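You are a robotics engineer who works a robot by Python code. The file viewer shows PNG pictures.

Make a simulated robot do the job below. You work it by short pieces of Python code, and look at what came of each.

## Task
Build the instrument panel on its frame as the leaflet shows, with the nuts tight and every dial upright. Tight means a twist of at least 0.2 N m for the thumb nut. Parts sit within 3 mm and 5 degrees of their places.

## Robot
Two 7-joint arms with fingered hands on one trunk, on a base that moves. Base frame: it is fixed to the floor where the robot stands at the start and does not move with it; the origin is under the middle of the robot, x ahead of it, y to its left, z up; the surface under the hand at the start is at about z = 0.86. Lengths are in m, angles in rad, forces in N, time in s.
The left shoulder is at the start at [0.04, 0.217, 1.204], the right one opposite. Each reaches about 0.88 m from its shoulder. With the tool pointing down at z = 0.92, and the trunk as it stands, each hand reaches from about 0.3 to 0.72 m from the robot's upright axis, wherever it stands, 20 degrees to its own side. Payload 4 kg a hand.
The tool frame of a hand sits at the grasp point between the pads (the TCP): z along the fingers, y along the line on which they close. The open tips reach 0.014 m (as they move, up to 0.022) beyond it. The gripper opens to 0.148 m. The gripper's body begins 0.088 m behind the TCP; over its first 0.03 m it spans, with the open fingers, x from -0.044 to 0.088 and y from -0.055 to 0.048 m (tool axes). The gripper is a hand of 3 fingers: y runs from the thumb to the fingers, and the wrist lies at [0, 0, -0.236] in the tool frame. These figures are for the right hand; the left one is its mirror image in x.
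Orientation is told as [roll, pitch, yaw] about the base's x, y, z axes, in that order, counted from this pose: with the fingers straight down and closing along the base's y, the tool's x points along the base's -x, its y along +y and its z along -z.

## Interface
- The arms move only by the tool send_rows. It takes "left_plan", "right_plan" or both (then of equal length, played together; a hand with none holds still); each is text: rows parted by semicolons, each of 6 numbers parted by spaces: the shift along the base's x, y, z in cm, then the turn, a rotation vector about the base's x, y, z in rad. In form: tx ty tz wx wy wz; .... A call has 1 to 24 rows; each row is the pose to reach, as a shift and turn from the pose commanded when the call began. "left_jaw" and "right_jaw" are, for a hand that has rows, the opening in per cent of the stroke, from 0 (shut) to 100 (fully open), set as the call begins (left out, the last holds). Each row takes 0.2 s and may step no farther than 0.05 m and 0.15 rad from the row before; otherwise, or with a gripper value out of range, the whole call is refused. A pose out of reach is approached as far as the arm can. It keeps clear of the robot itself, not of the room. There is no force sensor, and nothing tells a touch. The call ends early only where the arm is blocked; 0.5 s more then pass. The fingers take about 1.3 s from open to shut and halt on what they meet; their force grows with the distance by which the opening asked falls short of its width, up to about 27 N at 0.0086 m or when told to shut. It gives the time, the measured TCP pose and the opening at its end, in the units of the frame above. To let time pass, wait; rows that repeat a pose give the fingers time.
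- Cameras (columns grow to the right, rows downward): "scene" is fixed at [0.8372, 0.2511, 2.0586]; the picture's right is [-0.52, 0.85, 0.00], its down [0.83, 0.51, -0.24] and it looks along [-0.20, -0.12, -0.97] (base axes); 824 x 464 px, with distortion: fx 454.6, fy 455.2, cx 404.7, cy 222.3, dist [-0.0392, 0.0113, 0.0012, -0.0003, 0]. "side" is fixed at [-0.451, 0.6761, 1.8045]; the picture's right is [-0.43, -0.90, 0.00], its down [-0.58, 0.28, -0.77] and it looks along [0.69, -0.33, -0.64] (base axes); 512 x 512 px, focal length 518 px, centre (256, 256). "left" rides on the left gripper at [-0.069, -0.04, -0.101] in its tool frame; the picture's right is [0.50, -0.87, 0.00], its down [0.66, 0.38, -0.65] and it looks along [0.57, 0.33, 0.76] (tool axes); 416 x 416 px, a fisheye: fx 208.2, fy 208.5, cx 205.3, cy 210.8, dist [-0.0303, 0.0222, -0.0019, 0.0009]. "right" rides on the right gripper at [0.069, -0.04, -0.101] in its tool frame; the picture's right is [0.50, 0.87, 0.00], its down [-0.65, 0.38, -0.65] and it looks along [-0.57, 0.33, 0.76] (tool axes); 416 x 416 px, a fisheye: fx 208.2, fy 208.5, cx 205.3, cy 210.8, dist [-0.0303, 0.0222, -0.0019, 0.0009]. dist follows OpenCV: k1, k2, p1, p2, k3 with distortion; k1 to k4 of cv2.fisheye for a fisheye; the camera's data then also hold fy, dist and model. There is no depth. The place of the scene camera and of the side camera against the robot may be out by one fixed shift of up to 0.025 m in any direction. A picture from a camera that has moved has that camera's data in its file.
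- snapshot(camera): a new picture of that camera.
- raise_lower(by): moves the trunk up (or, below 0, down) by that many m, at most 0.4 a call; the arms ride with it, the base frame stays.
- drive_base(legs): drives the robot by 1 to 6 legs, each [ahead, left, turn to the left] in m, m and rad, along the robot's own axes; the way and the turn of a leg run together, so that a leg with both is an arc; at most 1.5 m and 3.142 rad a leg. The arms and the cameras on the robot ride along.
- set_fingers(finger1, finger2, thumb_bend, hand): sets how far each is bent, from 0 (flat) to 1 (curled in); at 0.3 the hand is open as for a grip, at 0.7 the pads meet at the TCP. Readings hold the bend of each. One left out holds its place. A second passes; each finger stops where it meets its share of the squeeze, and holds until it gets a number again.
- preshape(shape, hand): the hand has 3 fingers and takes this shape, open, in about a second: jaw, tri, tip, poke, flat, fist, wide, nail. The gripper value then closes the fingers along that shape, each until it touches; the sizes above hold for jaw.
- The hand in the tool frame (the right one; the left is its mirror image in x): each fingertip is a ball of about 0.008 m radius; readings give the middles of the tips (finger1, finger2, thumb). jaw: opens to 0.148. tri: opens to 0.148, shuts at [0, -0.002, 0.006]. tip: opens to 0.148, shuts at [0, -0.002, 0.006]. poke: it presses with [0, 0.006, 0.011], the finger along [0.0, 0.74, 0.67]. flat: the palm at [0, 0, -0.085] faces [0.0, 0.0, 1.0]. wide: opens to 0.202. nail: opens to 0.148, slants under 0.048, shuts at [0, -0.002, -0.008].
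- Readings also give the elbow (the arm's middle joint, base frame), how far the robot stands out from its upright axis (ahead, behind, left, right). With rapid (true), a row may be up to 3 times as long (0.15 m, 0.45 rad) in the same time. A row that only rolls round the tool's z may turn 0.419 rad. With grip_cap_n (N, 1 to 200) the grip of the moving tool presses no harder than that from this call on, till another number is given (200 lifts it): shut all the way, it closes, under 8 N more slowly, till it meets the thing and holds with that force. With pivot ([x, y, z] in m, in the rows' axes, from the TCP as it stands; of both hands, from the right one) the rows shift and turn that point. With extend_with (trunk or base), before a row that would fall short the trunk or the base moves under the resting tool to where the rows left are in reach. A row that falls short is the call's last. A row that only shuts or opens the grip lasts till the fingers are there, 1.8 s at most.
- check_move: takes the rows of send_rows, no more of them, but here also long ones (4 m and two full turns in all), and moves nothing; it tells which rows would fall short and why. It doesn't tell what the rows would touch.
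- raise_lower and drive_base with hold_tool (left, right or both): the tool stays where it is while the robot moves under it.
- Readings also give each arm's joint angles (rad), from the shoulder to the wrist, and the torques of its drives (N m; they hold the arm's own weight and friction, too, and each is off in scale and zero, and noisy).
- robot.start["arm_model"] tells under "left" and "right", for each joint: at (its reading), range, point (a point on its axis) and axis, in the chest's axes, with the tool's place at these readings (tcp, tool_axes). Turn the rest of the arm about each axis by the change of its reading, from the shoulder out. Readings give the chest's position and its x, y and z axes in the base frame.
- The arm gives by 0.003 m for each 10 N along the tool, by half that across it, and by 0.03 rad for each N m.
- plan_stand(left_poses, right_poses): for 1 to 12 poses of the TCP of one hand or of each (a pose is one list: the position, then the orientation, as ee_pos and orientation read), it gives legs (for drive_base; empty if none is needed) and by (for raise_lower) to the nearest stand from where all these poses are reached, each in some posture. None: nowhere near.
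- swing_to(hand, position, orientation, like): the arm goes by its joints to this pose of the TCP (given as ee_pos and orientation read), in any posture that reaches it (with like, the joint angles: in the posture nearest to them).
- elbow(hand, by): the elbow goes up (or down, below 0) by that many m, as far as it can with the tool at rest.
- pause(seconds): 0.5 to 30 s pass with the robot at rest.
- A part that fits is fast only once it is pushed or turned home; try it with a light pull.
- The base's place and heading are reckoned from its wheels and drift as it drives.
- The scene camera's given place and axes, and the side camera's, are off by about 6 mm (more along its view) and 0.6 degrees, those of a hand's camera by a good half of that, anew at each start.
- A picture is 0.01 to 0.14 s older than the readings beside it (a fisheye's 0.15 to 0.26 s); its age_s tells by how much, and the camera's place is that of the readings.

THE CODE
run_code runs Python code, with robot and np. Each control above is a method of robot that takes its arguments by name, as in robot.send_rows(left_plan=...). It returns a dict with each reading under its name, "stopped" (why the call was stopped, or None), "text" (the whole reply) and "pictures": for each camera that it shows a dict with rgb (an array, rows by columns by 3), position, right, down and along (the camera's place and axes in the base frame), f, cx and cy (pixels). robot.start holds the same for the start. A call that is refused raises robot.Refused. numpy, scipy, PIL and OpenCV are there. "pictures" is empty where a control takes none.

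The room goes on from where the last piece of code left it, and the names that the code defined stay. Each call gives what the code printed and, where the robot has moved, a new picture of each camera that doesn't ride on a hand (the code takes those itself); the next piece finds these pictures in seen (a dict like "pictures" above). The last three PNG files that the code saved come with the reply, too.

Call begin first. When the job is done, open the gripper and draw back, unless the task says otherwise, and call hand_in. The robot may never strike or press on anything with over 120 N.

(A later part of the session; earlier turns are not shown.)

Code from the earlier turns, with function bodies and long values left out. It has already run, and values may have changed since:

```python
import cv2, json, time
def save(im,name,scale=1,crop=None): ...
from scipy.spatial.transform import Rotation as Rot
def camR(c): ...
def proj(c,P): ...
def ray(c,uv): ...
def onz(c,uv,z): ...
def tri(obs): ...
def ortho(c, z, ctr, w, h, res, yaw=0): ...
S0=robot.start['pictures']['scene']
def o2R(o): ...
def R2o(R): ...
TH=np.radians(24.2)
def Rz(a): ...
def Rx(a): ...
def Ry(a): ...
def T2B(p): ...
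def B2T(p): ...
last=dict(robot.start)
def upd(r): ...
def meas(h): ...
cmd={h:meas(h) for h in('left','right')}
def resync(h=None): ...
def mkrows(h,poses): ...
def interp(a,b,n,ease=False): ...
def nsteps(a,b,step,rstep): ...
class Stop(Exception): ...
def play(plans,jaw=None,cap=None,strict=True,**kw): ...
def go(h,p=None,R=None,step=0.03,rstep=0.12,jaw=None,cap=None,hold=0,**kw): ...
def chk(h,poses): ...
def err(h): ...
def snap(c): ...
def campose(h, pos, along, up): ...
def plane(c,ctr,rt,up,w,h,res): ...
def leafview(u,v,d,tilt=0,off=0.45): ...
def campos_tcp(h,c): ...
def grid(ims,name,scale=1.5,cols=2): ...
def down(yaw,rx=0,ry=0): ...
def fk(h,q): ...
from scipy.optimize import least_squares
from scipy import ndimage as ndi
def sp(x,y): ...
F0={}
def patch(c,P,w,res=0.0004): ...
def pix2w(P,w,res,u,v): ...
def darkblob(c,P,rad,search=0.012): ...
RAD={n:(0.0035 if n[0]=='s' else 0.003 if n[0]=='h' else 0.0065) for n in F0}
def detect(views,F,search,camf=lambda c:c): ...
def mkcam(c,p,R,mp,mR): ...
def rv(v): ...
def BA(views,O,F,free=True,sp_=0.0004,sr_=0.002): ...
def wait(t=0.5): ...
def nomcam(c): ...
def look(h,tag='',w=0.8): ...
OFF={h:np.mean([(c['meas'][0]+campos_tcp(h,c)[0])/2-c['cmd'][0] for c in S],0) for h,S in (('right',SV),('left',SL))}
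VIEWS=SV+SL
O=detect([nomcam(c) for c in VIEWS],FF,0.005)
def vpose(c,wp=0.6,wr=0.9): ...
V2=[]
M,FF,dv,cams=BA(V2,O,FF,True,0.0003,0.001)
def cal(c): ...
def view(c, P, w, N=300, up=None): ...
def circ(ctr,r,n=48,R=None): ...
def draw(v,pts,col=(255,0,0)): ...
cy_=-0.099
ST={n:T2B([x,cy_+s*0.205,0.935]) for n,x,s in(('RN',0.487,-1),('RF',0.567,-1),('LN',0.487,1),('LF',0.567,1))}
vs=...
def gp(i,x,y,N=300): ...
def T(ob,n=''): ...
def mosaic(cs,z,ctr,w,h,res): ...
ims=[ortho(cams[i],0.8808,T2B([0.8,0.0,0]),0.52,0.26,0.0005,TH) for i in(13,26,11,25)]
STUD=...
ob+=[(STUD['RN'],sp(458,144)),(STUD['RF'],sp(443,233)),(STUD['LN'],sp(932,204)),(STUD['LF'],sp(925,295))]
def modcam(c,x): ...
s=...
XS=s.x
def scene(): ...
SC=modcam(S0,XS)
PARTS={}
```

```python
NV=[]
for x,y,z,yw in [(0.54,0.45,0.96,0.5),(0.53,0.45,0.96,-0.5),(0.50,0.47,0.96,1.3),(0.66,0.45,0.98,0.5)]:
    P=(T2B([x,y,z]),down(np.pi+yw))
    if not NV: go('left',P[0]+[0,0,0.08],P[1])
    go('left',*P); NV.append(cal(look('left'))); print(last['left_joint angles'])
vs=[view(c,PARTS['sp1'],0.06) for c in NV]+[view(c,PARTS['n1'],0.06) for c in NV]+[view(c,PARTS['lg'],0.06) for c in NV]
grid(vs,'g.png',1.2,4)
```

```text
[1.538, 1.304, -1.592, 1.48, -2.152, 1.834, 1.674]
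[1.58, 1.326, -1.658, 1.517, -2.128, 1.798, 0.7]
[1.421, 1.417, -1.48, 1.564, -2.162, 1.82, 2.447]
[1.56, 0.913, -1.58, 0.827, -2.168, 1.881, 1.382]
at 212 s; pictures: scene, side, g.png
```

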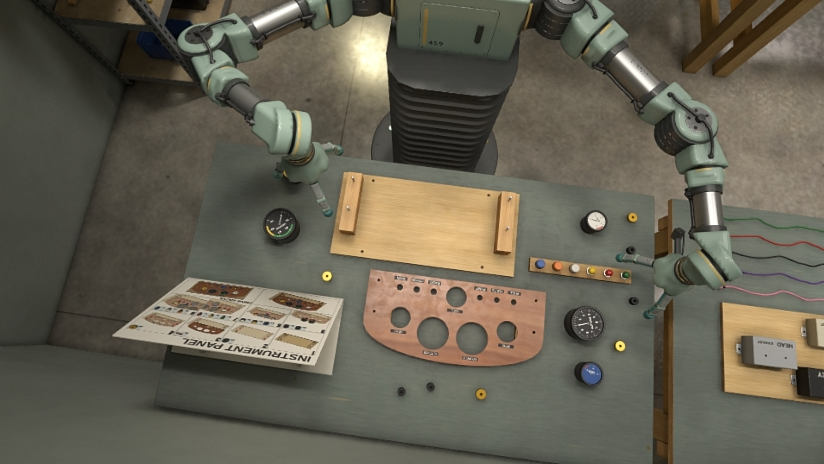

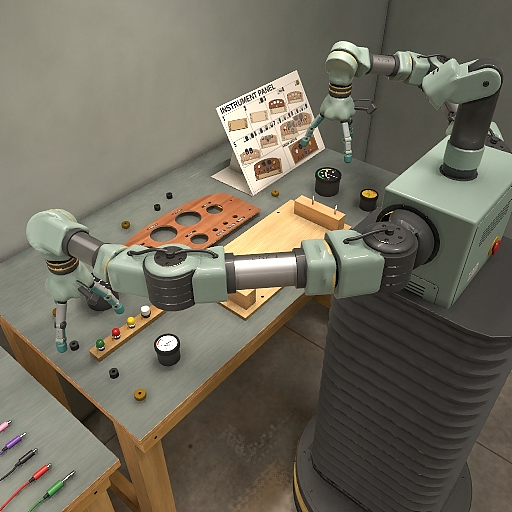

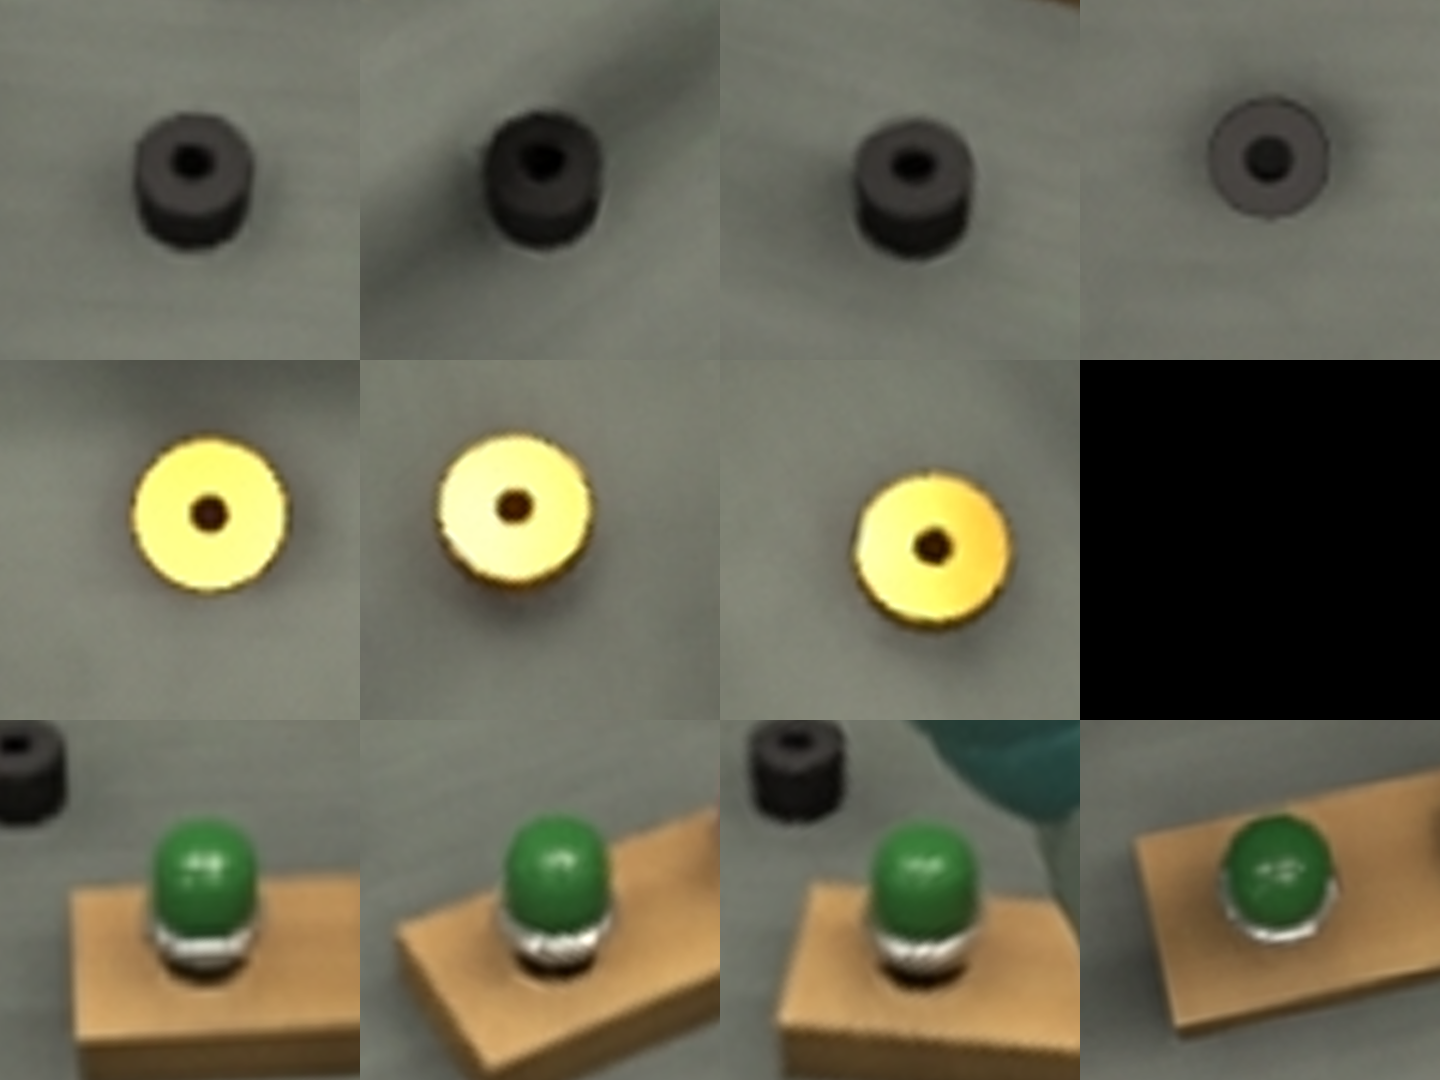

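```python
def samp(c,uv):
    im=c['rgb'].astype(np.float32); uv=uv.astype(np.float32)
    return cv2.remap(im,uv[...,0],uv[...,1],cv2.INTER_CUBIC)
def cylpts(c,ctr,r,h,R=None,n=48,mode='sil'):
    # ctr = centre of top face; returns local unit params (angle, level) of contour points
    R=np.eye(3) if R is None else R
    a=np.linspace(0,2*np.pi,n,endpoint=False); u=np.stack([np.cos(a),np.sin(a),0*a],-1)
    if mode=='top': return u,np.zeros(n)
    loc=(c['position']-ctr)@R
    near=(u@loc-r)>0   # side faces the camera
    if mode=='sil': return u,near*1.0
    if mode=='far': return u[~near],np.zeros((~near).sum())
    if mode=='near': return u[near],np.zeros(near.sum())
    if mode=='bot': return u[near],np.ones(near.sum())
def contour(c,ctr,r,h,u,lv,R=None):
    R=np.eye(3) if R is None else R
    P=ctr+(u*r-np.outer(lv,[0,0,h]))@R.T; t=np.cross([0,0,1.],u)@R.T
    p=proj(c,P); tt=proj(c,P+t*1e-4)-p; nn=np.stack([tt[:,1],-tt[:,0]],-1); nn/=np.linalg.norm(nn,axis=1,keepdims=True)
    o=proj(c,P+(u@R.T)*1e-4)-p; nn*=np.sign((nn*o).sum(1))[:,None]
    return p,nn
def edges(c,p,nn,k,w,thr):
    s=np.arange(-k,k+0.01,0.25); pr=samp(c,p[:,None]+nn[:,None]*s[None,:,None])
    g=ndi.gaussian_filter1d(pr,2.0,axis=1,order=1,mode='nearest')*4
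    g=np.linalg.norm(g,axis=2)/np.sqrt(3) if w is None else g@np.array(w,float)
    i=np.argmax(g,1); ok=(i>0)&(i<len(s)-1); i=np.clip(i,1,len(s)-2); j=np.arange(len(p))
    a,b,cc=g[j,i-1],g[j,i],g[j,i+1]; d=0.5*(a-cc)/np.where(np.abs(a-2*b+cc)<1e-9,1,a-2*b+cc)
    ok&=b>thr
    return p+nn*(s[i]+d*0.25)[:,None],ok
GREY=(1/3,1/3,1/3)
def fit(cs,x0,model,ks=(5,3,2),prior=None,show=None,w=0.06,verbose=True):
    # model(x,c) -> list of dict(ctr,r,h,mode,w,thr,R,keep)
    x=np.array(x0,float)
    for k in ks:
        D=[]
        for c in cs:
            for j,m in enumerate(model(x,c)):
                u,lv=cylpts(c,m['ctr'],m['r'],m.get('h',0),m.get('R'),m.get('n',48),m.get('mode','top'))
                if len(u)==0: continue
                p,nn=contour(c,m['ctr'],m['r'],m.get('h',0),u,lv,m.get('R'))
                e,ok=edges(c,p,nn,min(k,m.get('k',99)),m.get('w'),m.get('thr',6))
                ok&=np.hypot(p[:,0]-c['cx'],p[:,1]-c['cy'])<(228 if c.get('model')=='fisheye' else 1e9)
                ok&=(p.min(1)>3)&(p[:,0]<c['rgb'].shape[1]-4)&(p[:,1]<c['rgb'].shape[0]-4)
                if 'keep' in m: ok&=m['keep'](c,p,nn,e,u)
                if ok.any(): D.append((c,j,u[ok],lv[ok],e[ok],nn[ok]))
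        def f(x):
            r=[]; mm={}
            for c,j,u,lv,e,nn in D:
                if id(c) not in mm: mm[id(c)]=model(x,c)
                m=mm[id(c)][j]; R=m.get('R'); R=np.eye(3) if R is None else R
                p=proj(c,m['ctr']+(u*m['r']-np.outer(lv,[0,0,m.get('h',0)]))@R.T); r.append(((p-e)*nn).sum(1))
            if prior is not None: r.append(np.atleast_1d(prior(x)))
            return np.concatenate(r)
        s=least_squares(f,x,loss='cauchy',f_scale=0.4 if k<4 else 1.0,x_scale=0.001); x=s.x
    if verbose: print('fit n',len(s.fun),'med',np.median(np.abs(s.fun)).round(2),'inl',(np.abs(s.fun)<0.6).mean().round(2))
    if show is not None:
        for c in cs:
            ms=model(x,c); v=view(c,ms[0]['ctr'],w)
            for m in ms:
                R=m.get('R'); R=np.eye(3) if R is None else R
                draw(v,circ(m['ctr'],m['r'],R=R))
                if m.get('h',0): draw(v,circ(m['ctr']-R@[0,0,m['h']],m['r'],R=R),(0,255,255))
            show.append(v)
    return x
def m_sp(x,c): return [dict(ctr=x[:3],r=x[3],h=x[4],mode='sil',w=GREY),dict(ctr=x[:3],r=x[5],w=GREY,thr=3,k=3)]
sh=[]
x=fit(NV,list(PARTS['sp1']+[0.002,-0.0015,0])+[0.01,0.014,0.0037],m_sp,show=sh,w=0.04); print(B2T(x[:3]),x[3:]); SP1=x
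def m_nut(x,c): return [dict(ctr=x[:3],r=x[3],h=x[4],mode='sil',w=(-0.6,-0.3,0.9)),dict(ctr=x[:3],r=x[5],w=(.5,.5,0),thr=3,k=3)]
n1=tri([(vs[4],np.array([209,513-360])/1.2),(vs[5],np.array([514-360,507-360])/1.2),(vs[6],np.array([933-720,546-360])/1.2)]); print(B2T(n1[0]),n1[1])
x=fit(NV[:3],list(n1[0])+[0.013,0.01,0.003],m_nut,ks=(3,2),show=sh,w=0.04); print(B2T(x[:3]),x[3:]); N1=x
grid(sh,'g.png',1.2,4)
```

```text
fit n 384 med 0.3 inl 0.8
[0.56583775 0.45695662 0.8729878 ] [0.01018278 0.01284624 0.00366814]
[0.47467521 0.45732713 0.87732696] [array([-0.5,  2.7]), array([-2.4, -0.1]), array([ 0.2, -0.4])]
fit n 288 med 0.24 inl 0.95
[0.47450551 0.45729828 0.87759977] [0.01257997 0.00280022 0.00298847]
at 212 s; pictures: g.png
```

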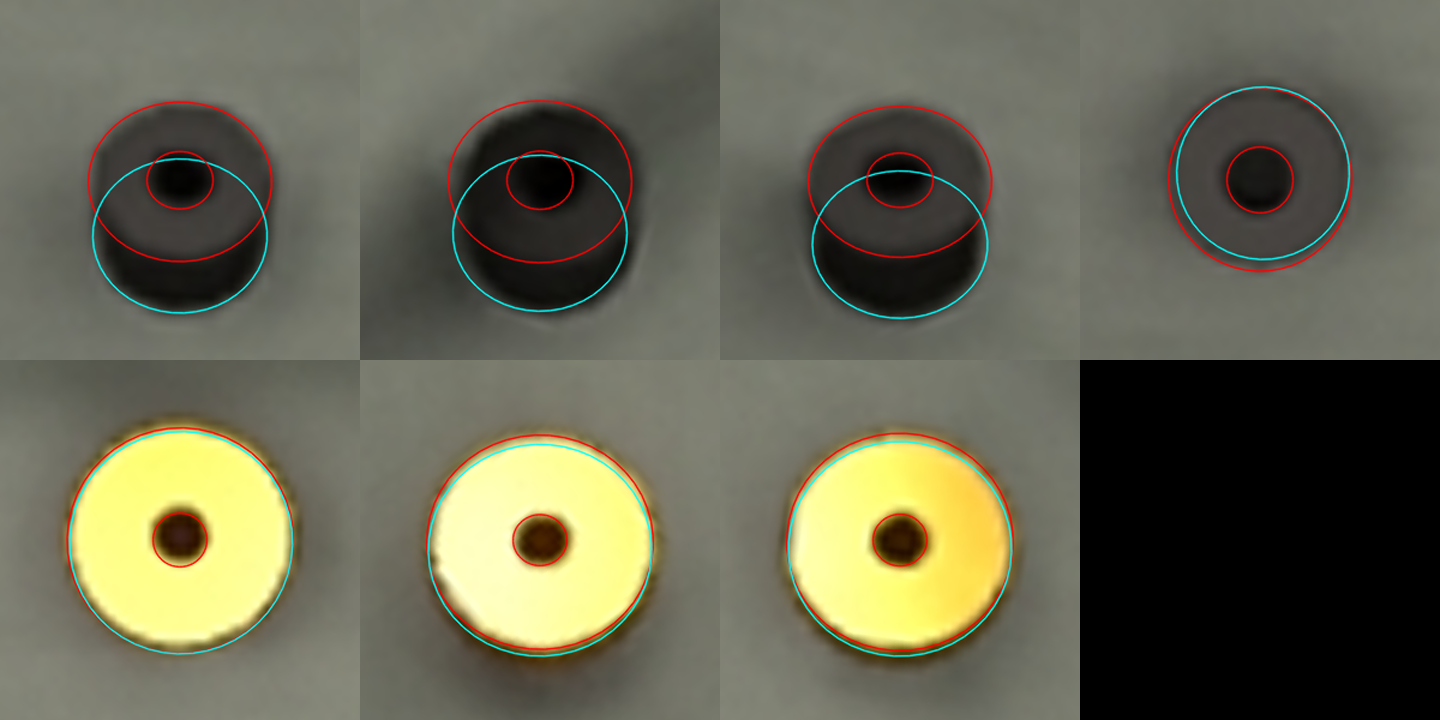

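```python
def jaw(h,pct,cap=None,n=3):
    return play({h:[cmd[h]]*n},jaw=pct,cap=cap)
go('left',SP1[:3]+[0,0,0.09],down(np.pi))
ims=[]
for shp in('jaw','tri','tip','nail'):
    upd(robot.preshape(shape=shp,hand='left'))
    for pct in (60,40,25,15,5):
        r=jaw('left',pct); wait(0.5); print(shp,pct,last['left_width'],last['left_bend'],last['left_fingertips'])
        if pct==15: ims.append(snap('left'))
grid(ims,'g.png',1.5,2)
```

```text
jaw 60 0.0894 [0.46, 0.46, 0.47] [[-0.0445, 0.0266, 0.0065], [0.0447, 0.0265, 0.0062], [-0.0002, -0.0517, 0.0059]]
jaw 40 0.0593 [0.54, 0.54, 0.54] [[-0.033, 0.0193, 0.0059], [0.0318, 0.0189, 0.0065], [-0.0002, -0.0373, 0.0062]]
jaw 25 0.037 [0.6, 0.6, 0.6] [[-0.0224, 0.0136, 0.006], [0.0228, 0.0134, 0.0063], [0.0, -0.0273, 0.0059]]
jaw 15 0.0223 [0.64, 0.64, 0.64] [[-0.0165, 0.0103, 0.0058], [0.0164, 0.0083, 0.006], [-0.0007, -0.0194, 0.0056]]
jaw 5 0.0069 [0.68, 0.68, 0.68] [[-0.0103, 0.0061, 0.0052], [0.0101, 0.0047, 0.0059], [-0.0001, -0.0123, 0.0066]]
tri 60 0.0893 [0.46, 0.46, 0.46] [[-0.045, 0.0264, 0.0065], [0.0454, 0.0263, 0.006], [-0.0003, -0.0522, 0.0054]]
tri 40 0.0593 [0.54, 0.54, 0.54] [[-0.0321, 0.019, 0.0056], [0.0322, 0.0192, 0.0065], [0.0002, -0.037, 0.0059]]
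tri 25 0.0363 [0.6, 0.6, 0.6] [[-0.0224, 0.0124, 0.0055], [0.0228, 0.0132, 0.0066], [-0.0002, -0.0273, 0.006]]
tri 15 0.022 [0.64, 0.64, 0.64] [[-0.0161, 0.0091, 0.0061], [0.0164, 0.0099, 0.0061], [0.0001, -0.0192, 0.0063]]
tri 5 0.0077 [0.68, 0.68, 0.68] [[-0.0096, 0.0061, 0.0063], [0.0108, 0.0058, 0.0063], [-0.0002, -0.012, 0.0064]]
tip 60 0.0887 [0.46, 0.46, 0.46] [[-0.0448, 0.0259, 0.0059], [0.0455, 0.0264, 0.0063], [0.0003, -0.0524, 0.006]]
tip 40 0.0587 [0.54, 0.54, 0.54] [[-0.0316, 0.0192, 0.0059], [0.0314, 0.018, 0.0058], [-0.0001, -0.0363, 0.0059]]
tip 25 0.0363 [0.6, 0.6, 0.6] [[-0.0234, 0.0128, 0.0055], [0.0219, 0.0135, 0.0054], [0.0004, -0.0266, 0.0058]]
tip 15 0.0226 [0.64, 0.64, 0.64] [[-0.0166, 0.0096, 0.006], [0.0168, 0.0096, 0.0068], [0.0005, -0.0186, 0.006]]
tip 5 0.0088 [0.68, 0.68, 0.68] [[-0.0097, 0.007, 0.006], [0.0102, 0.0062, 0.0053], [-0.0001, -0.0121, 0.0059]]
nail 60 0.0889 [0.46, 0.46, 0.46] [[-0.0457, 0.026, 0.0061], [0.0456, 0.0265, 0.0062], [0.0003, -0.052, 0.0062]]
nail 40 0.0572 [0.56, 0.56, 0.47] [[-0.0326, 0.0191, -0.0022], [0.0326, 0.0181, -0.0021], [-0.0002, -0.0369, -0.002]]
nail 25 0.0365 [0.64, 0.64, 0.53] [[-0.0231, 0.0129, -0.0083], [0.0237, 0.013, -0.0076], [-0.0005, -0.0277, -0.0072]]
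nail 15 0.0222 [0.7, 0.7, 0.57] [[-0.0162, 0.0092, -0.0081], [0.017, 0.0093, -0.0083], [-0.0001, -0.0188, -0.0081]]
nail 5 0.0073 [0.73, 0.73, 0.61] [[-0.0111, 0.0061, -0.0082], [0.0092, 0.0063, -0.0088], [-0.0001, -0.0122, -0.0081]]
at 259 s; pictures: scene, side, g.png
```

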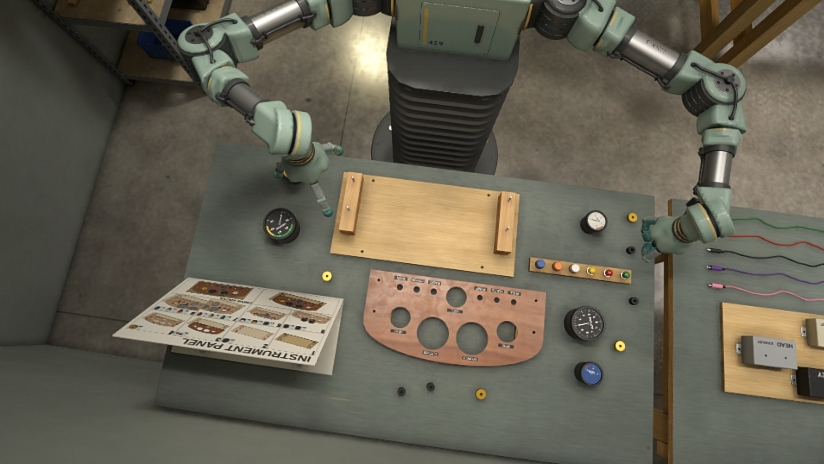

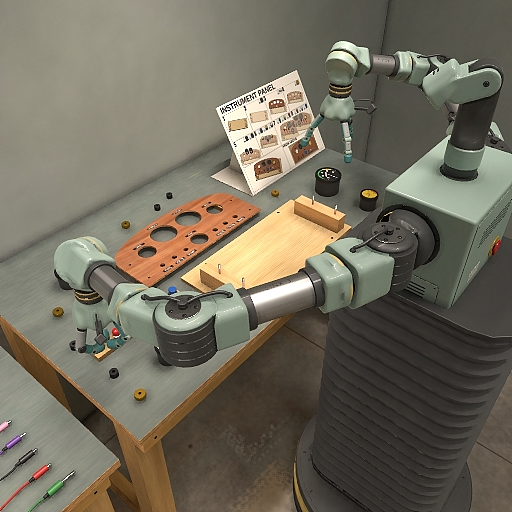

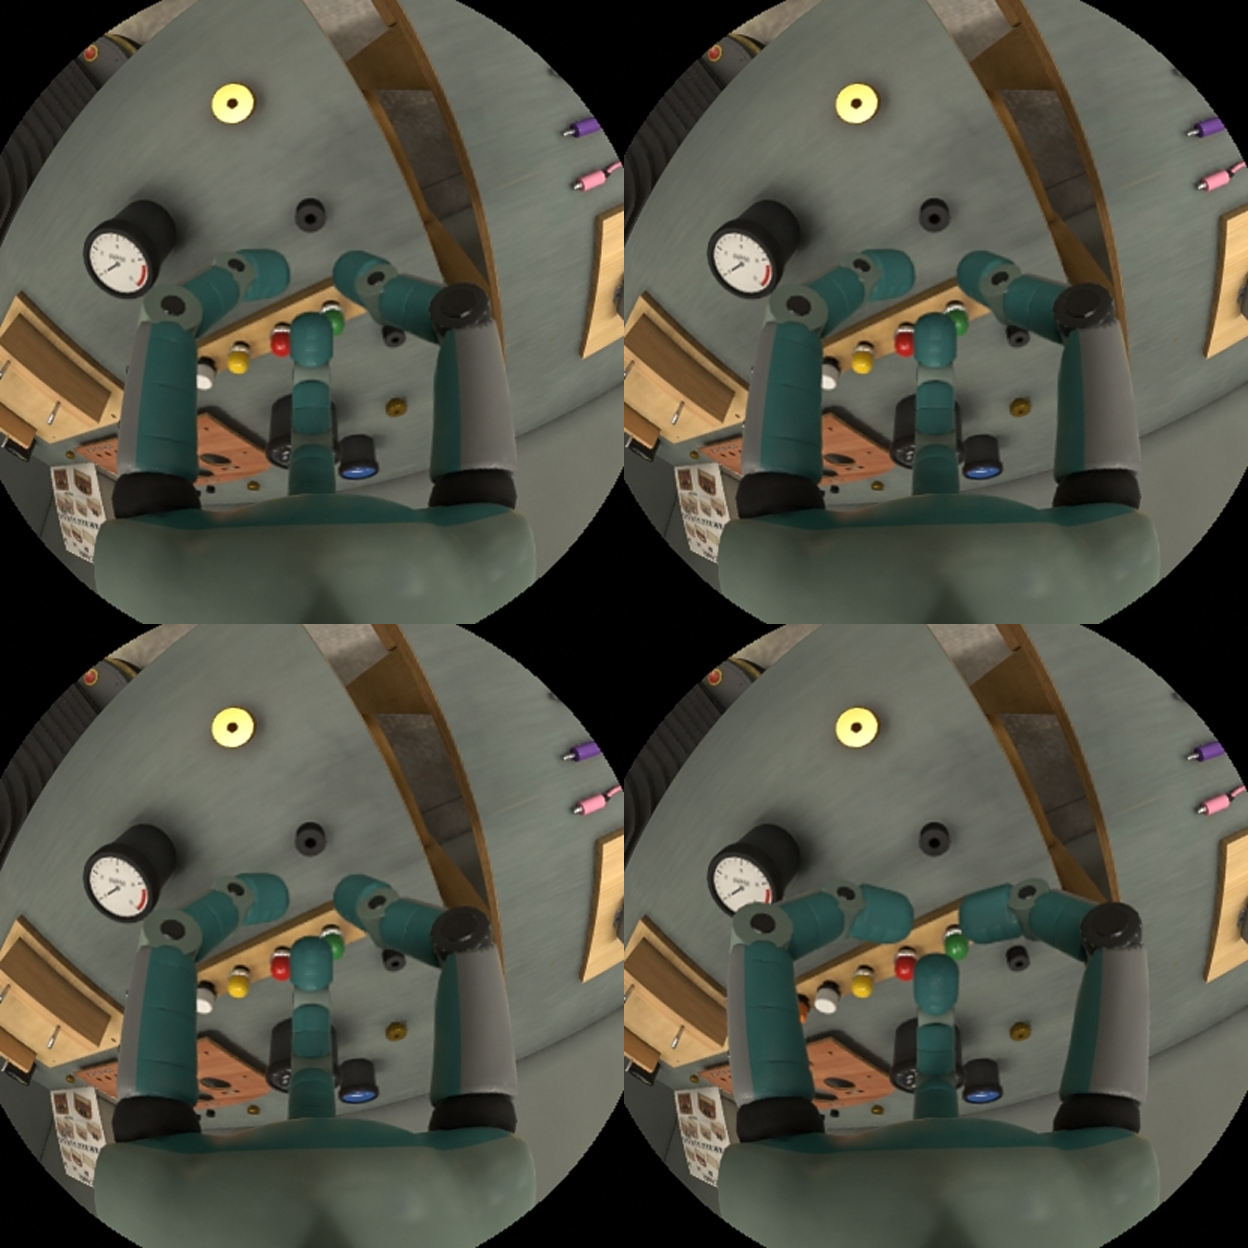

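```python
upd(robot.preshape(shape='jaw',hand='left'))
ZT=0.8607
def xy(p,z): return np.array([p[0],p[1],z])
go('left',xy(SP1,0.93),down(np.pi+1.2),jaw=27)
c=cal(look('left')); sh=[]
def loc_sp(cs,p,ztop,show=None):
    x=fit(cs,p[:2],lambda x,c:m_sp(np.r_[x,ztop,0.0101,0.0125,0.0036],c),show=show,w=0.05); return xy(x,ztop)
p=loc_sp([c],SP1,0.873,sh); print(B2T(p))
go('left',xy(p,0.89),step=0.015); c=cal(look('left')); p=loc_sp([c],p,0.873,sh); print(B2T(p))
go('left',xy(p,0.8765),step=0.004); c=cal(look('left')); p=loc_sp([c],p,0.873,sh); print(B2T(p),err('left'),last['left_fingertips'])
grid(sh,'g.png',1.2,3); save(c,'l.png',2)
```

```text
fit n 96 med 0.13 inl 0.96
[0.56539994 0.45728095 0.873     ]
fit n 96 med 0.16 inl 0.9
[0.56614139 0.45792265 0.873     ]
fit n 89 med 0.15 inl 0.84
[0.56636161 0.45845476 0.873     ] (array([0.5, 1.2, 0.2]), array([-0.17, -0.01, -0.04])) [[-0.0234, 0.0145, 0.0054], [0.0238, 0.0143, 0.0064], [0.0005, -0.0282, 0.0059]]
at 268 s; pictures: scene, side, g.png, l.png
```

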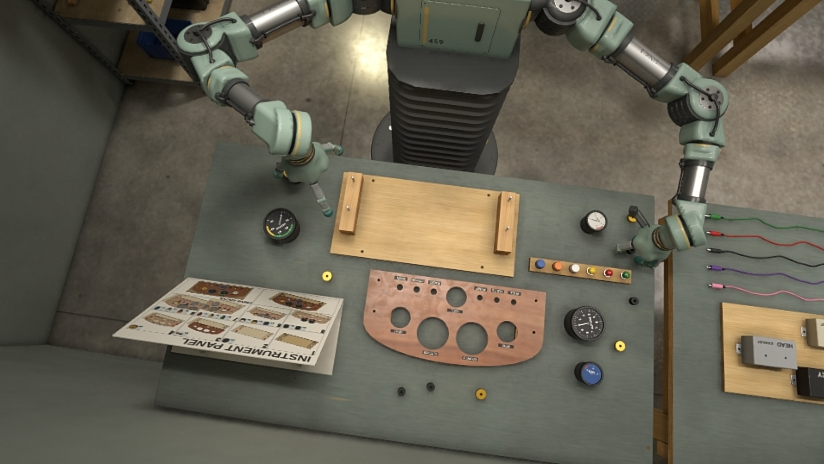

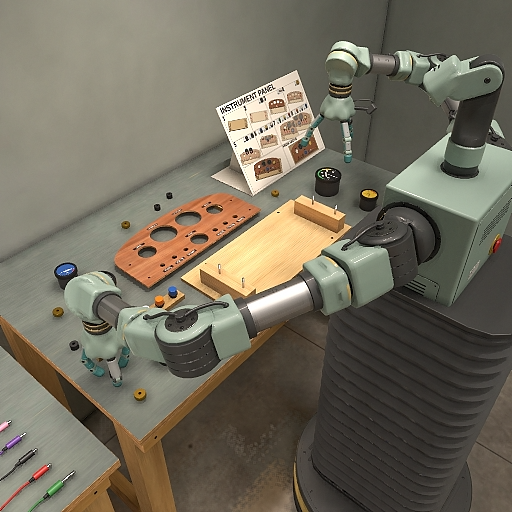

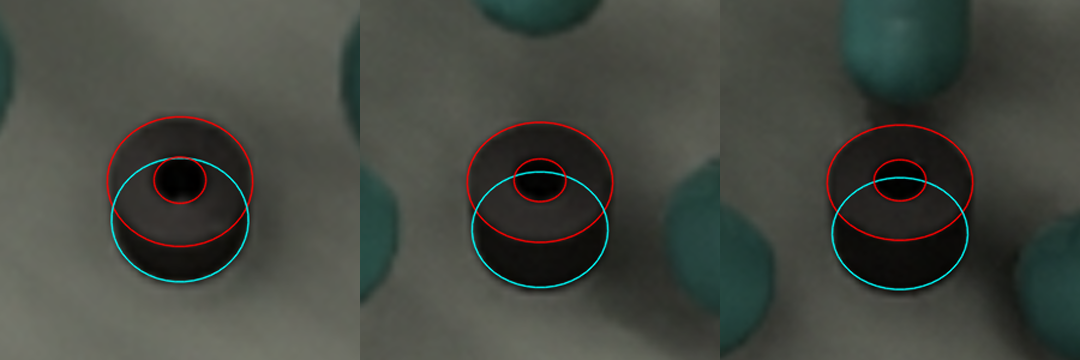

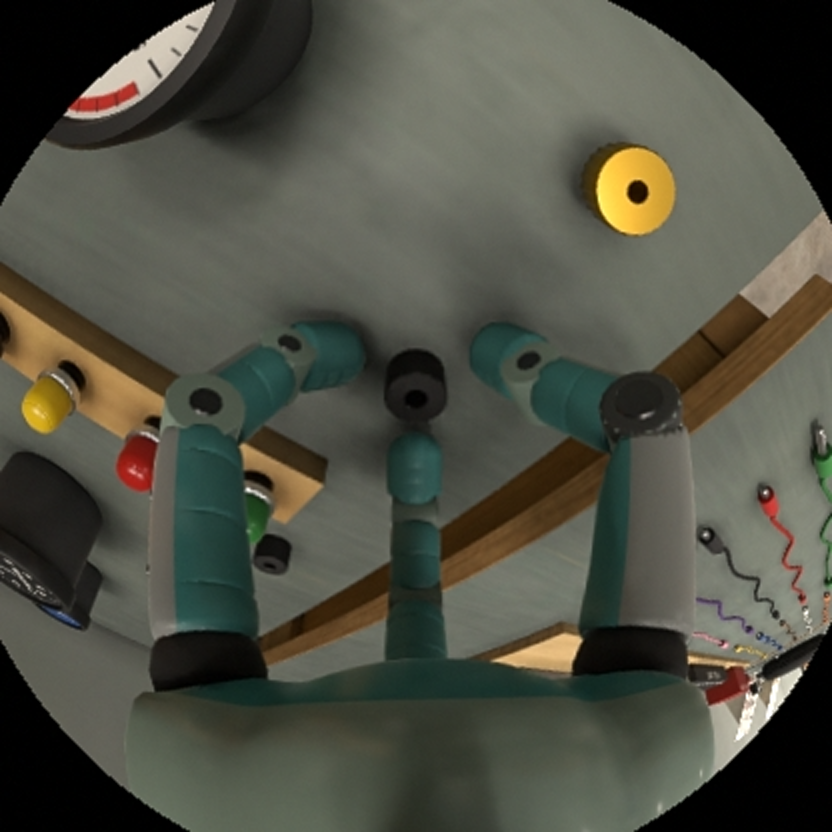

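```python
c3=c; sh=[]
x=fit(NV+[c3],SP1,m_sp,show=sh,w=0.04); print(B2T(x[:3]),x[3:])
x=fit([c3],[p[0],p[1],0.873,0.0125],lambda x,c:m_sp(np.r_[x[:3],0.0101,x[3],0.0036],c),show=sh,w=0.04); print(B2T(x[:3]),x[3:])
grid(sh,'g.png',1.2,3)
print((x[:3]-c3['tcp'])@c3['R'])
for t in c3['tips']: print(proj(c3,c3['tcp']+c3['R']@t)*2)
```

```text
fit n 473 med 0.31 inl 0.73
[0.56460832 0.45692852 0.87568589] [0.00976102 0.01373601 0.00343035]
fit n 89 med 0.13 inl 1.0
[0.56655727 0.45859942 0.87280383] [0.01413976]
[ 8.53989457e-04 -2.42109747e-05  3.71577733e-03]
[334.54001354 359.59620745]
[411.8520059  451.90130243]
[493.89542161 357.0240352 ]
at 268 s; pictures: g.png
```

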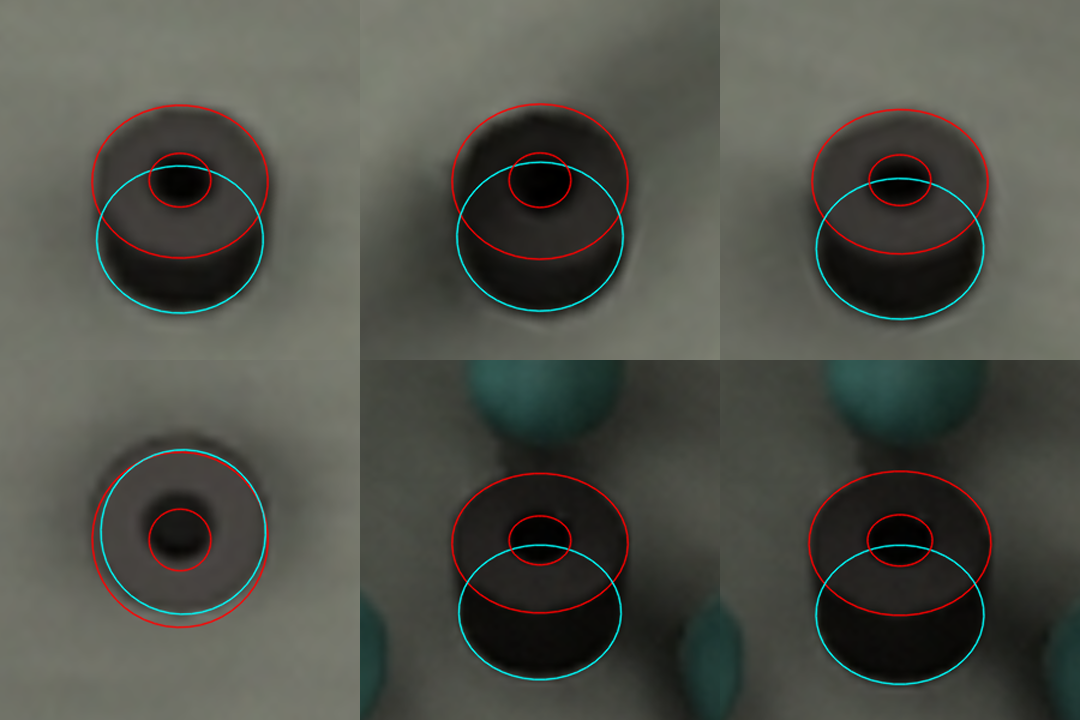

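```python
go('left',xy(p,0.876))
jaw('left',0,cap=10,n=4); wait(0.5); print(last['left_width'],last['left_fingertips'],err('left'))
go('left',cmd['left'][0]+[0,0,0.024],step=0.008)
go('left',cmd['left'][0]+[0,0,0.06],step=0.02)
c=cal(look('left')); print(last['left_width'],last['left_fingertips'])
def notfinger(c,p,nn,e,u):
    a=samp(c,(e+nn*2.0)[:,None])[:,0]; b=samp(c,(e-nn*2.0)[:,None])[:,0]
    t=lambda a:(a[:,1]>a[:,0]*1.25+2)&(a[:,2]>a[:,0]*1.12+2)
    return ~(t(a)|t(b))
def held(c,x):  # x = top centre in tool frame + tilt (about tool x,y)
    return c['tcp']+c['R']@x[:3], c['R']@rv([x[3],x[4],0])@np.diag([1,-1,-1.])
def m_hsp(x,c):
    p,R=held(c,x); return [dict(ctr=p,R=R,r=0.010,h=0.014,mode='sil',w=GREY,keep=notfinger,n=72),dict(ctr=p,R=R,r=0.0035,w=GREY,thr=2,k=3)]
sh=[]
x=fit([c],[0,0,0.0013,0,0],m_hsp,prior=lambda x:np.r_[x[:2]/0.0007,x[3:]/0.1]*0.5,show=sh,w=0.05); print(x*1000)
grid(sh,'g.png',2,1); save(c,'l.png',2)
```

```text
0.0173 [[-0.012, 0.0077, 0.0051], [0.014, 0.0079, 0.0056], [0.0004, -0.0148, 0.0047]] (array([ 0.2, -0.7, -0.9]), array([-0.17, -0.01, -0.04]))
0.0167 [[-0.0122, 0.0063, 0.0056], [0.0141, 0.0085, 0.0049], [0.0004, -0.0148, 0.0047]]
fit n 83 med 0.13 inl 0.94
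[ 2.40252159  1.01707604  0.50156222  2.53971419 22.54365066]
at 274 s; pictures: scene, side, g.png, l.png
```

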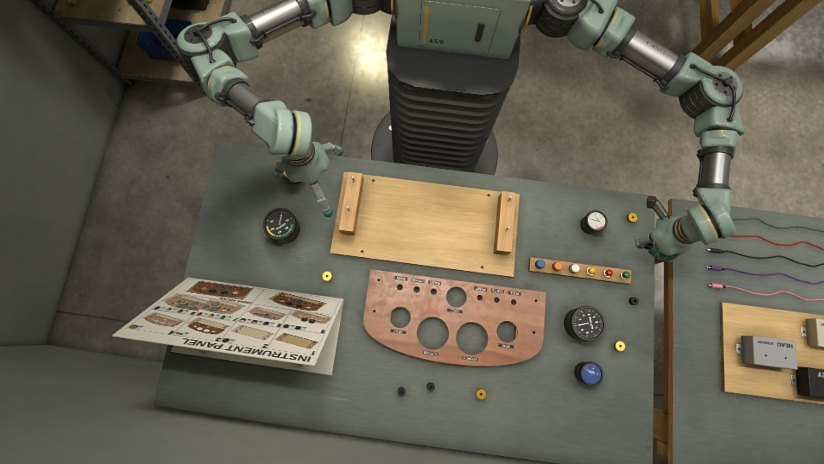

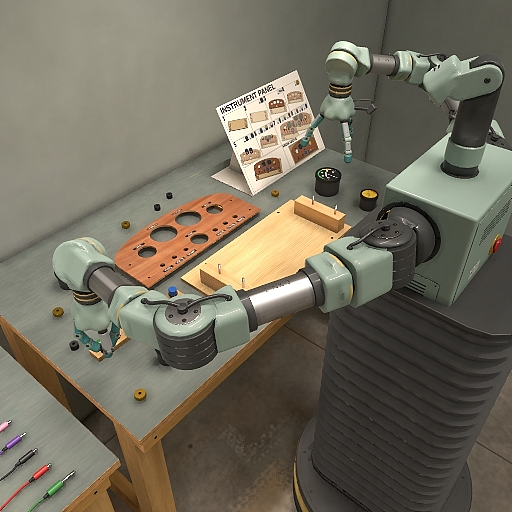

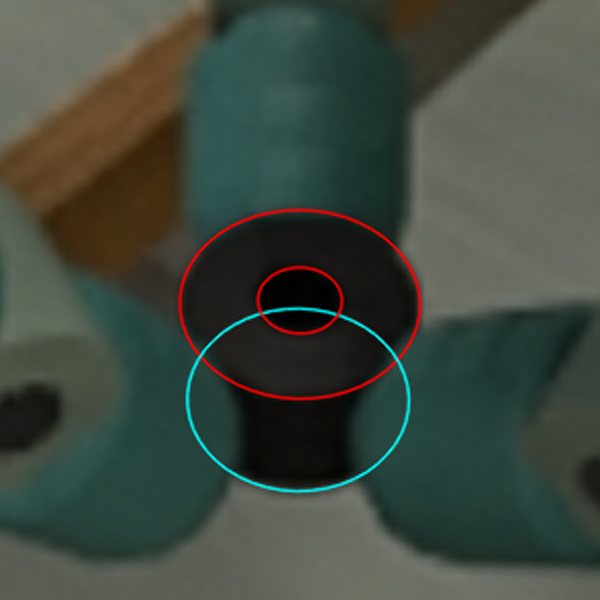

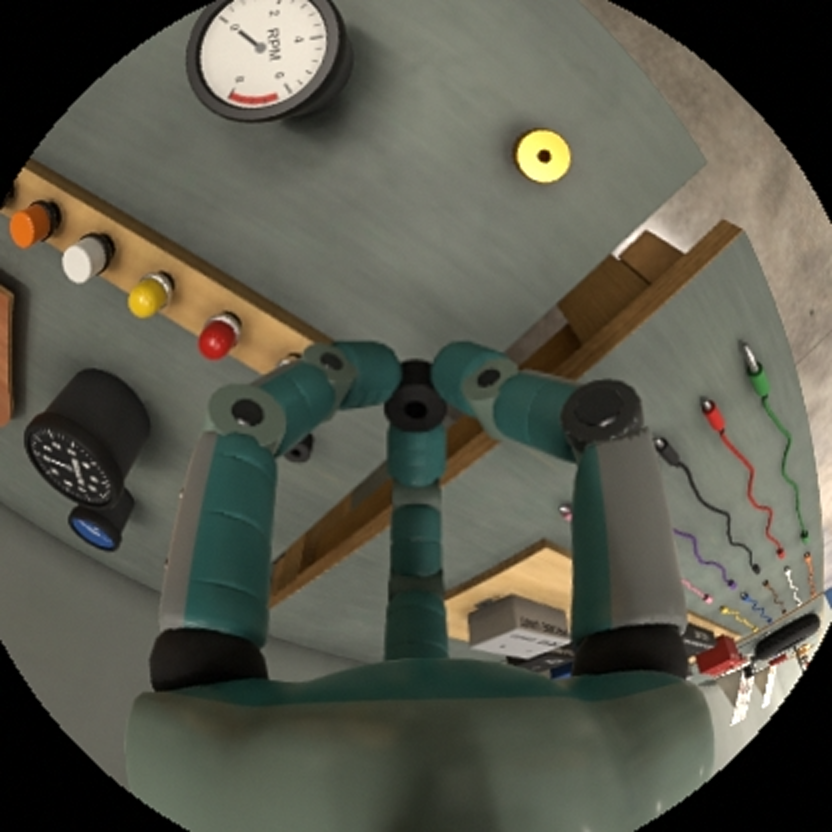

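```python
def tipctr(t):
    t=np.array(t); A=2*(t[1:,:2]-t[0,:2]); b=(t[1:,:2]**2).sum(1)-(t[0,:2]**2).sum(); c=np.linalg.solve(A,b); return c,np.linalg.norm(t[0,:2]-c),t[:,2].mean()
HS=np.array([0.0016,0.0005,-0.0005])
Rr=down(np.pi+0.6)
go('left',xy(cmd['left'][0],1.02))
go('left',xy(STUD['LF']-Rr@HS,1.02),Rr)
go('left',xy(cmd['left'][0],0.985),step=0.012)
c=cal(look('left')); print(tipctr(c['tips']))
def m_stud(x,c): return [dict(ctr=np.array([x[0],x[1],x[2]-0.001]),r=0.003,h=0.012,mode='sil',w=(1,0,-1),thr=4,keep=notfinger,n=36)]
sh=[]
x=fit([c],STUD['LF'][:2],lambda x,c:m_stud(np.r_[x,0.9548],c),ks=(3,2),show=sh,w=0.06); print(B2T(xy(x,0)-xy(STUD['LF'],0))*1e3)
xh=fit([c],[0.0016,0.0005,-0.0005,0,0],m_hsp,prior=lambda x:np.r_[(x[:2]-tipctr(c['tips'])[0])/0.0002,x[3:]/0.1]*0.5,show=sh,w=0.06); print(xh*1000)
sh.append(view(c,STUD['LF'],0.06))
grid(sh,'g.png',1.6,3)
```

```text
(array([0.00133602, 0.00010154]), np.float64(0.015236801053166821), np.float64(0.0061333333333333335))
fit n 23 med 0.2 inl 0.78
[ 0.77742007 -0.0647855   0.        ]
fit n 85 med 0.26 inl 0.85
[ 1.42887037e+00  8.27592013e-02 -8.26014178e-01 -9.01629466e+01
  1.75432156e+00]
at 280 s; pictures: scene, side, g.png
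```

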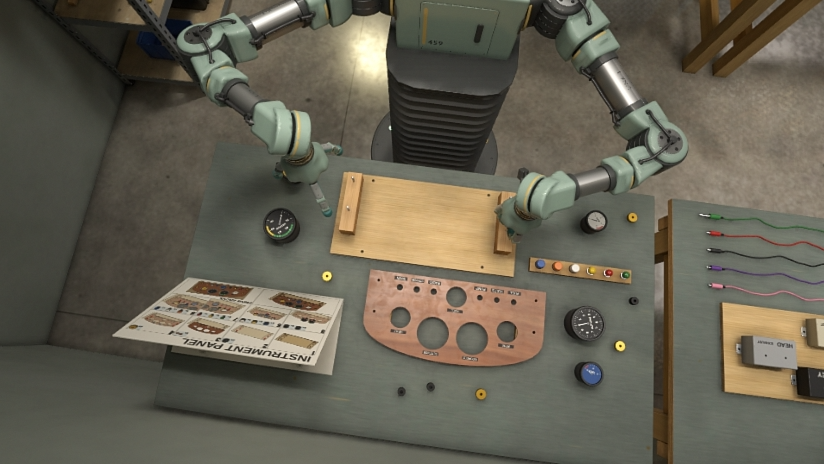

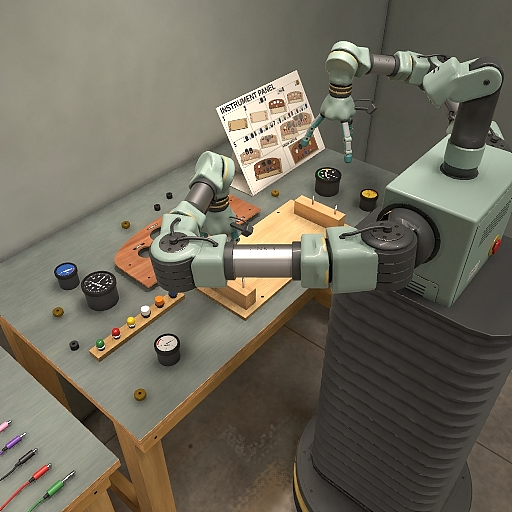

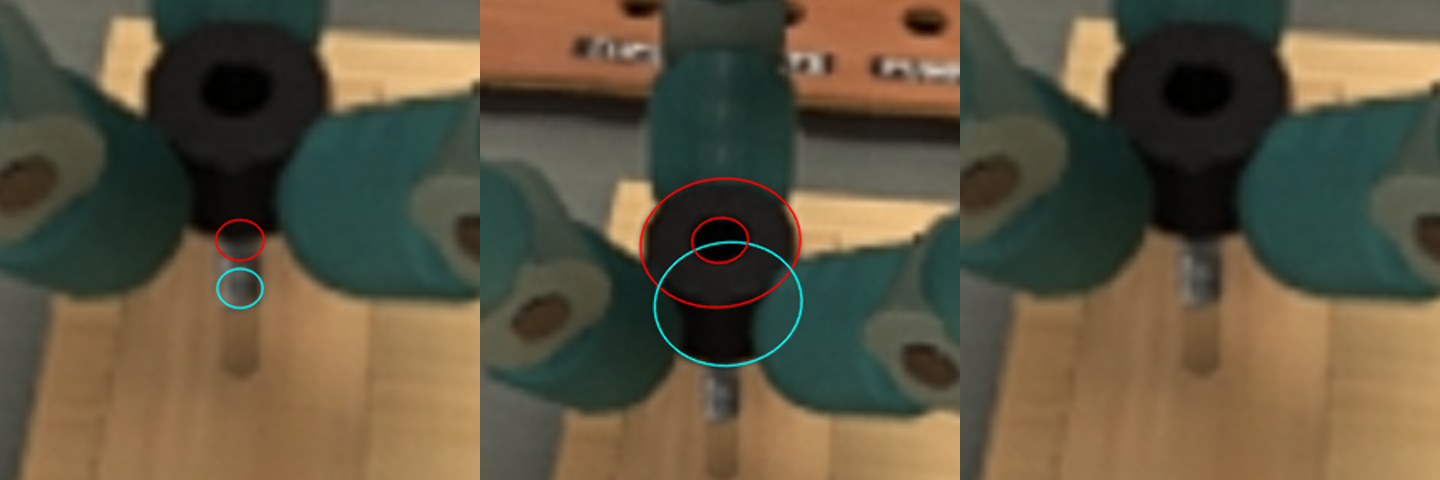

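```python
tgt=xy(STUD['LF']+T2B([0.0004,0,0]),0)-Rr@np.array([0.0015,0.0003,0])
go('left',xy(tgt,0.972),step=0.006); wait(); print(err('left'))
sh=[]
for z in (0.968,0.965,0.962):
    go('left',xy(tgt,z),step=0.001); c=cal(look('left',w=0.5)); print(z,err('left'),tipctr(c['tips']),last['left_width']); sh.append(view(c,c['tcp']+c['R']@[0,0,0.008],0.06))
grid(sh,'g.png',1.6,3)
```

```text
(array([-0.8,  1.4, -0.2]), array([ 0.01,  0.13, -0.1 ]))
0.968 (array([ 0.1, -1. , -0.6]), array([ 0.01,  0.13, -0.1 ])) (array([1.29906220e-03, 5.85708544e-05]), np.float64(0.015222997253420172), np.float64(0.005666666666666666)) 0.0153
0.965 (array([-1.1,  0.6,  0.7]), array([ 0.01,  0.13, -0.1 ])) (array([1.29906220e-03, 5.85708544e-05]), np.float64(0.015222997253420172), np.float64(0.005666666666666666)) 0.0153
0.962 (array([ 0.1, -0. , -0.4]), array([ 0.01,  0.13, -0.1 ])) (array([0.00128791, 0.00023052]), np.float64(0.015136483501560775), np.float64(0.005499999999999999)) 0.016
at 286 s; pictures: scene, side, g.png
```

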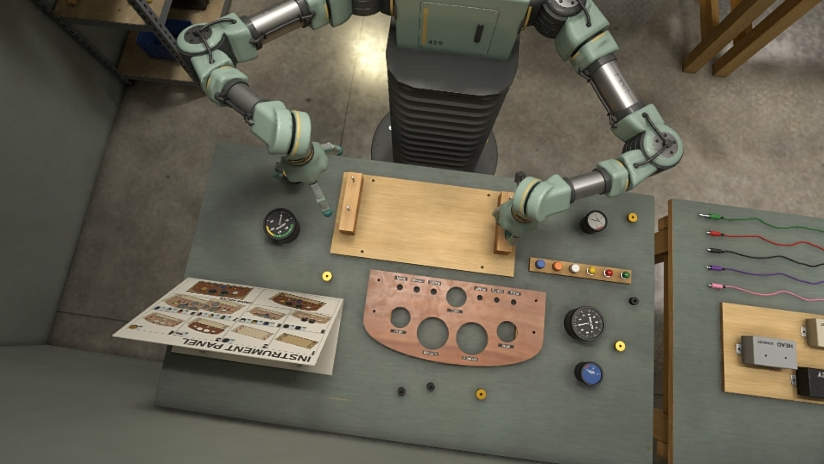

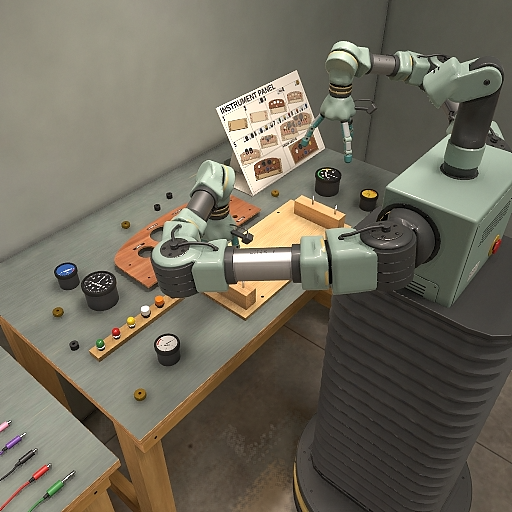

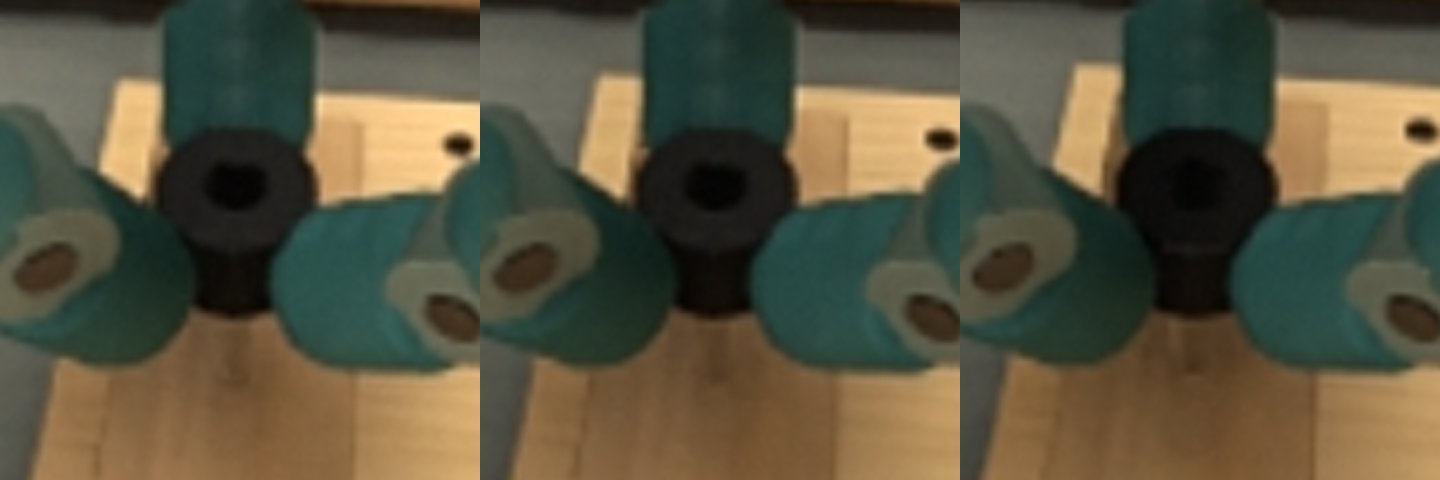

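```python
sh=[]
for z in (0.958,0.953,0.948):
    go('left',xy(tgt,z),step=0.0015); c=cal(look('left',w=0.5)); print(z,err('left'),tipctr(c['tips']),last['left_width']); sh.append(view(c,c['tcp']+c['R']@[0,0,0.008],0.06))
    if err('left')[0][2]>2 or tipctr(c['tips'])[2]<0.003: break
grid(sh,'g.png',1.6,3)
```

```text
0.958 (array([ 0.2,  0.9, -0.3]), array([ 0.01,  0.13, -0.1 ])) (array([0.00128791, 0.00023052]), np.float64(0.015136483501560775), np.float64(0.005499999999999999)) 0.0159
0.953 (array([ 0.1,  0.1, -0.2]), array([ 0.01,  0.13, -0.1 ])) (array([0.00128791, 0.00023052]), np.float64(0.015136483501560775), np.float64(0.005499999999999999)) 0.0159
0.948 (array([-0.8,  1.2, -0.4]), array([ 0.01,  0.13, -0.1 ])) (array([0.00128791, 0.00023052]), np.float64(0.015136483501560775), np.float64(0.005499999999999999)) 0.0159
at 291 s; pictures: scene, side, g.png
```

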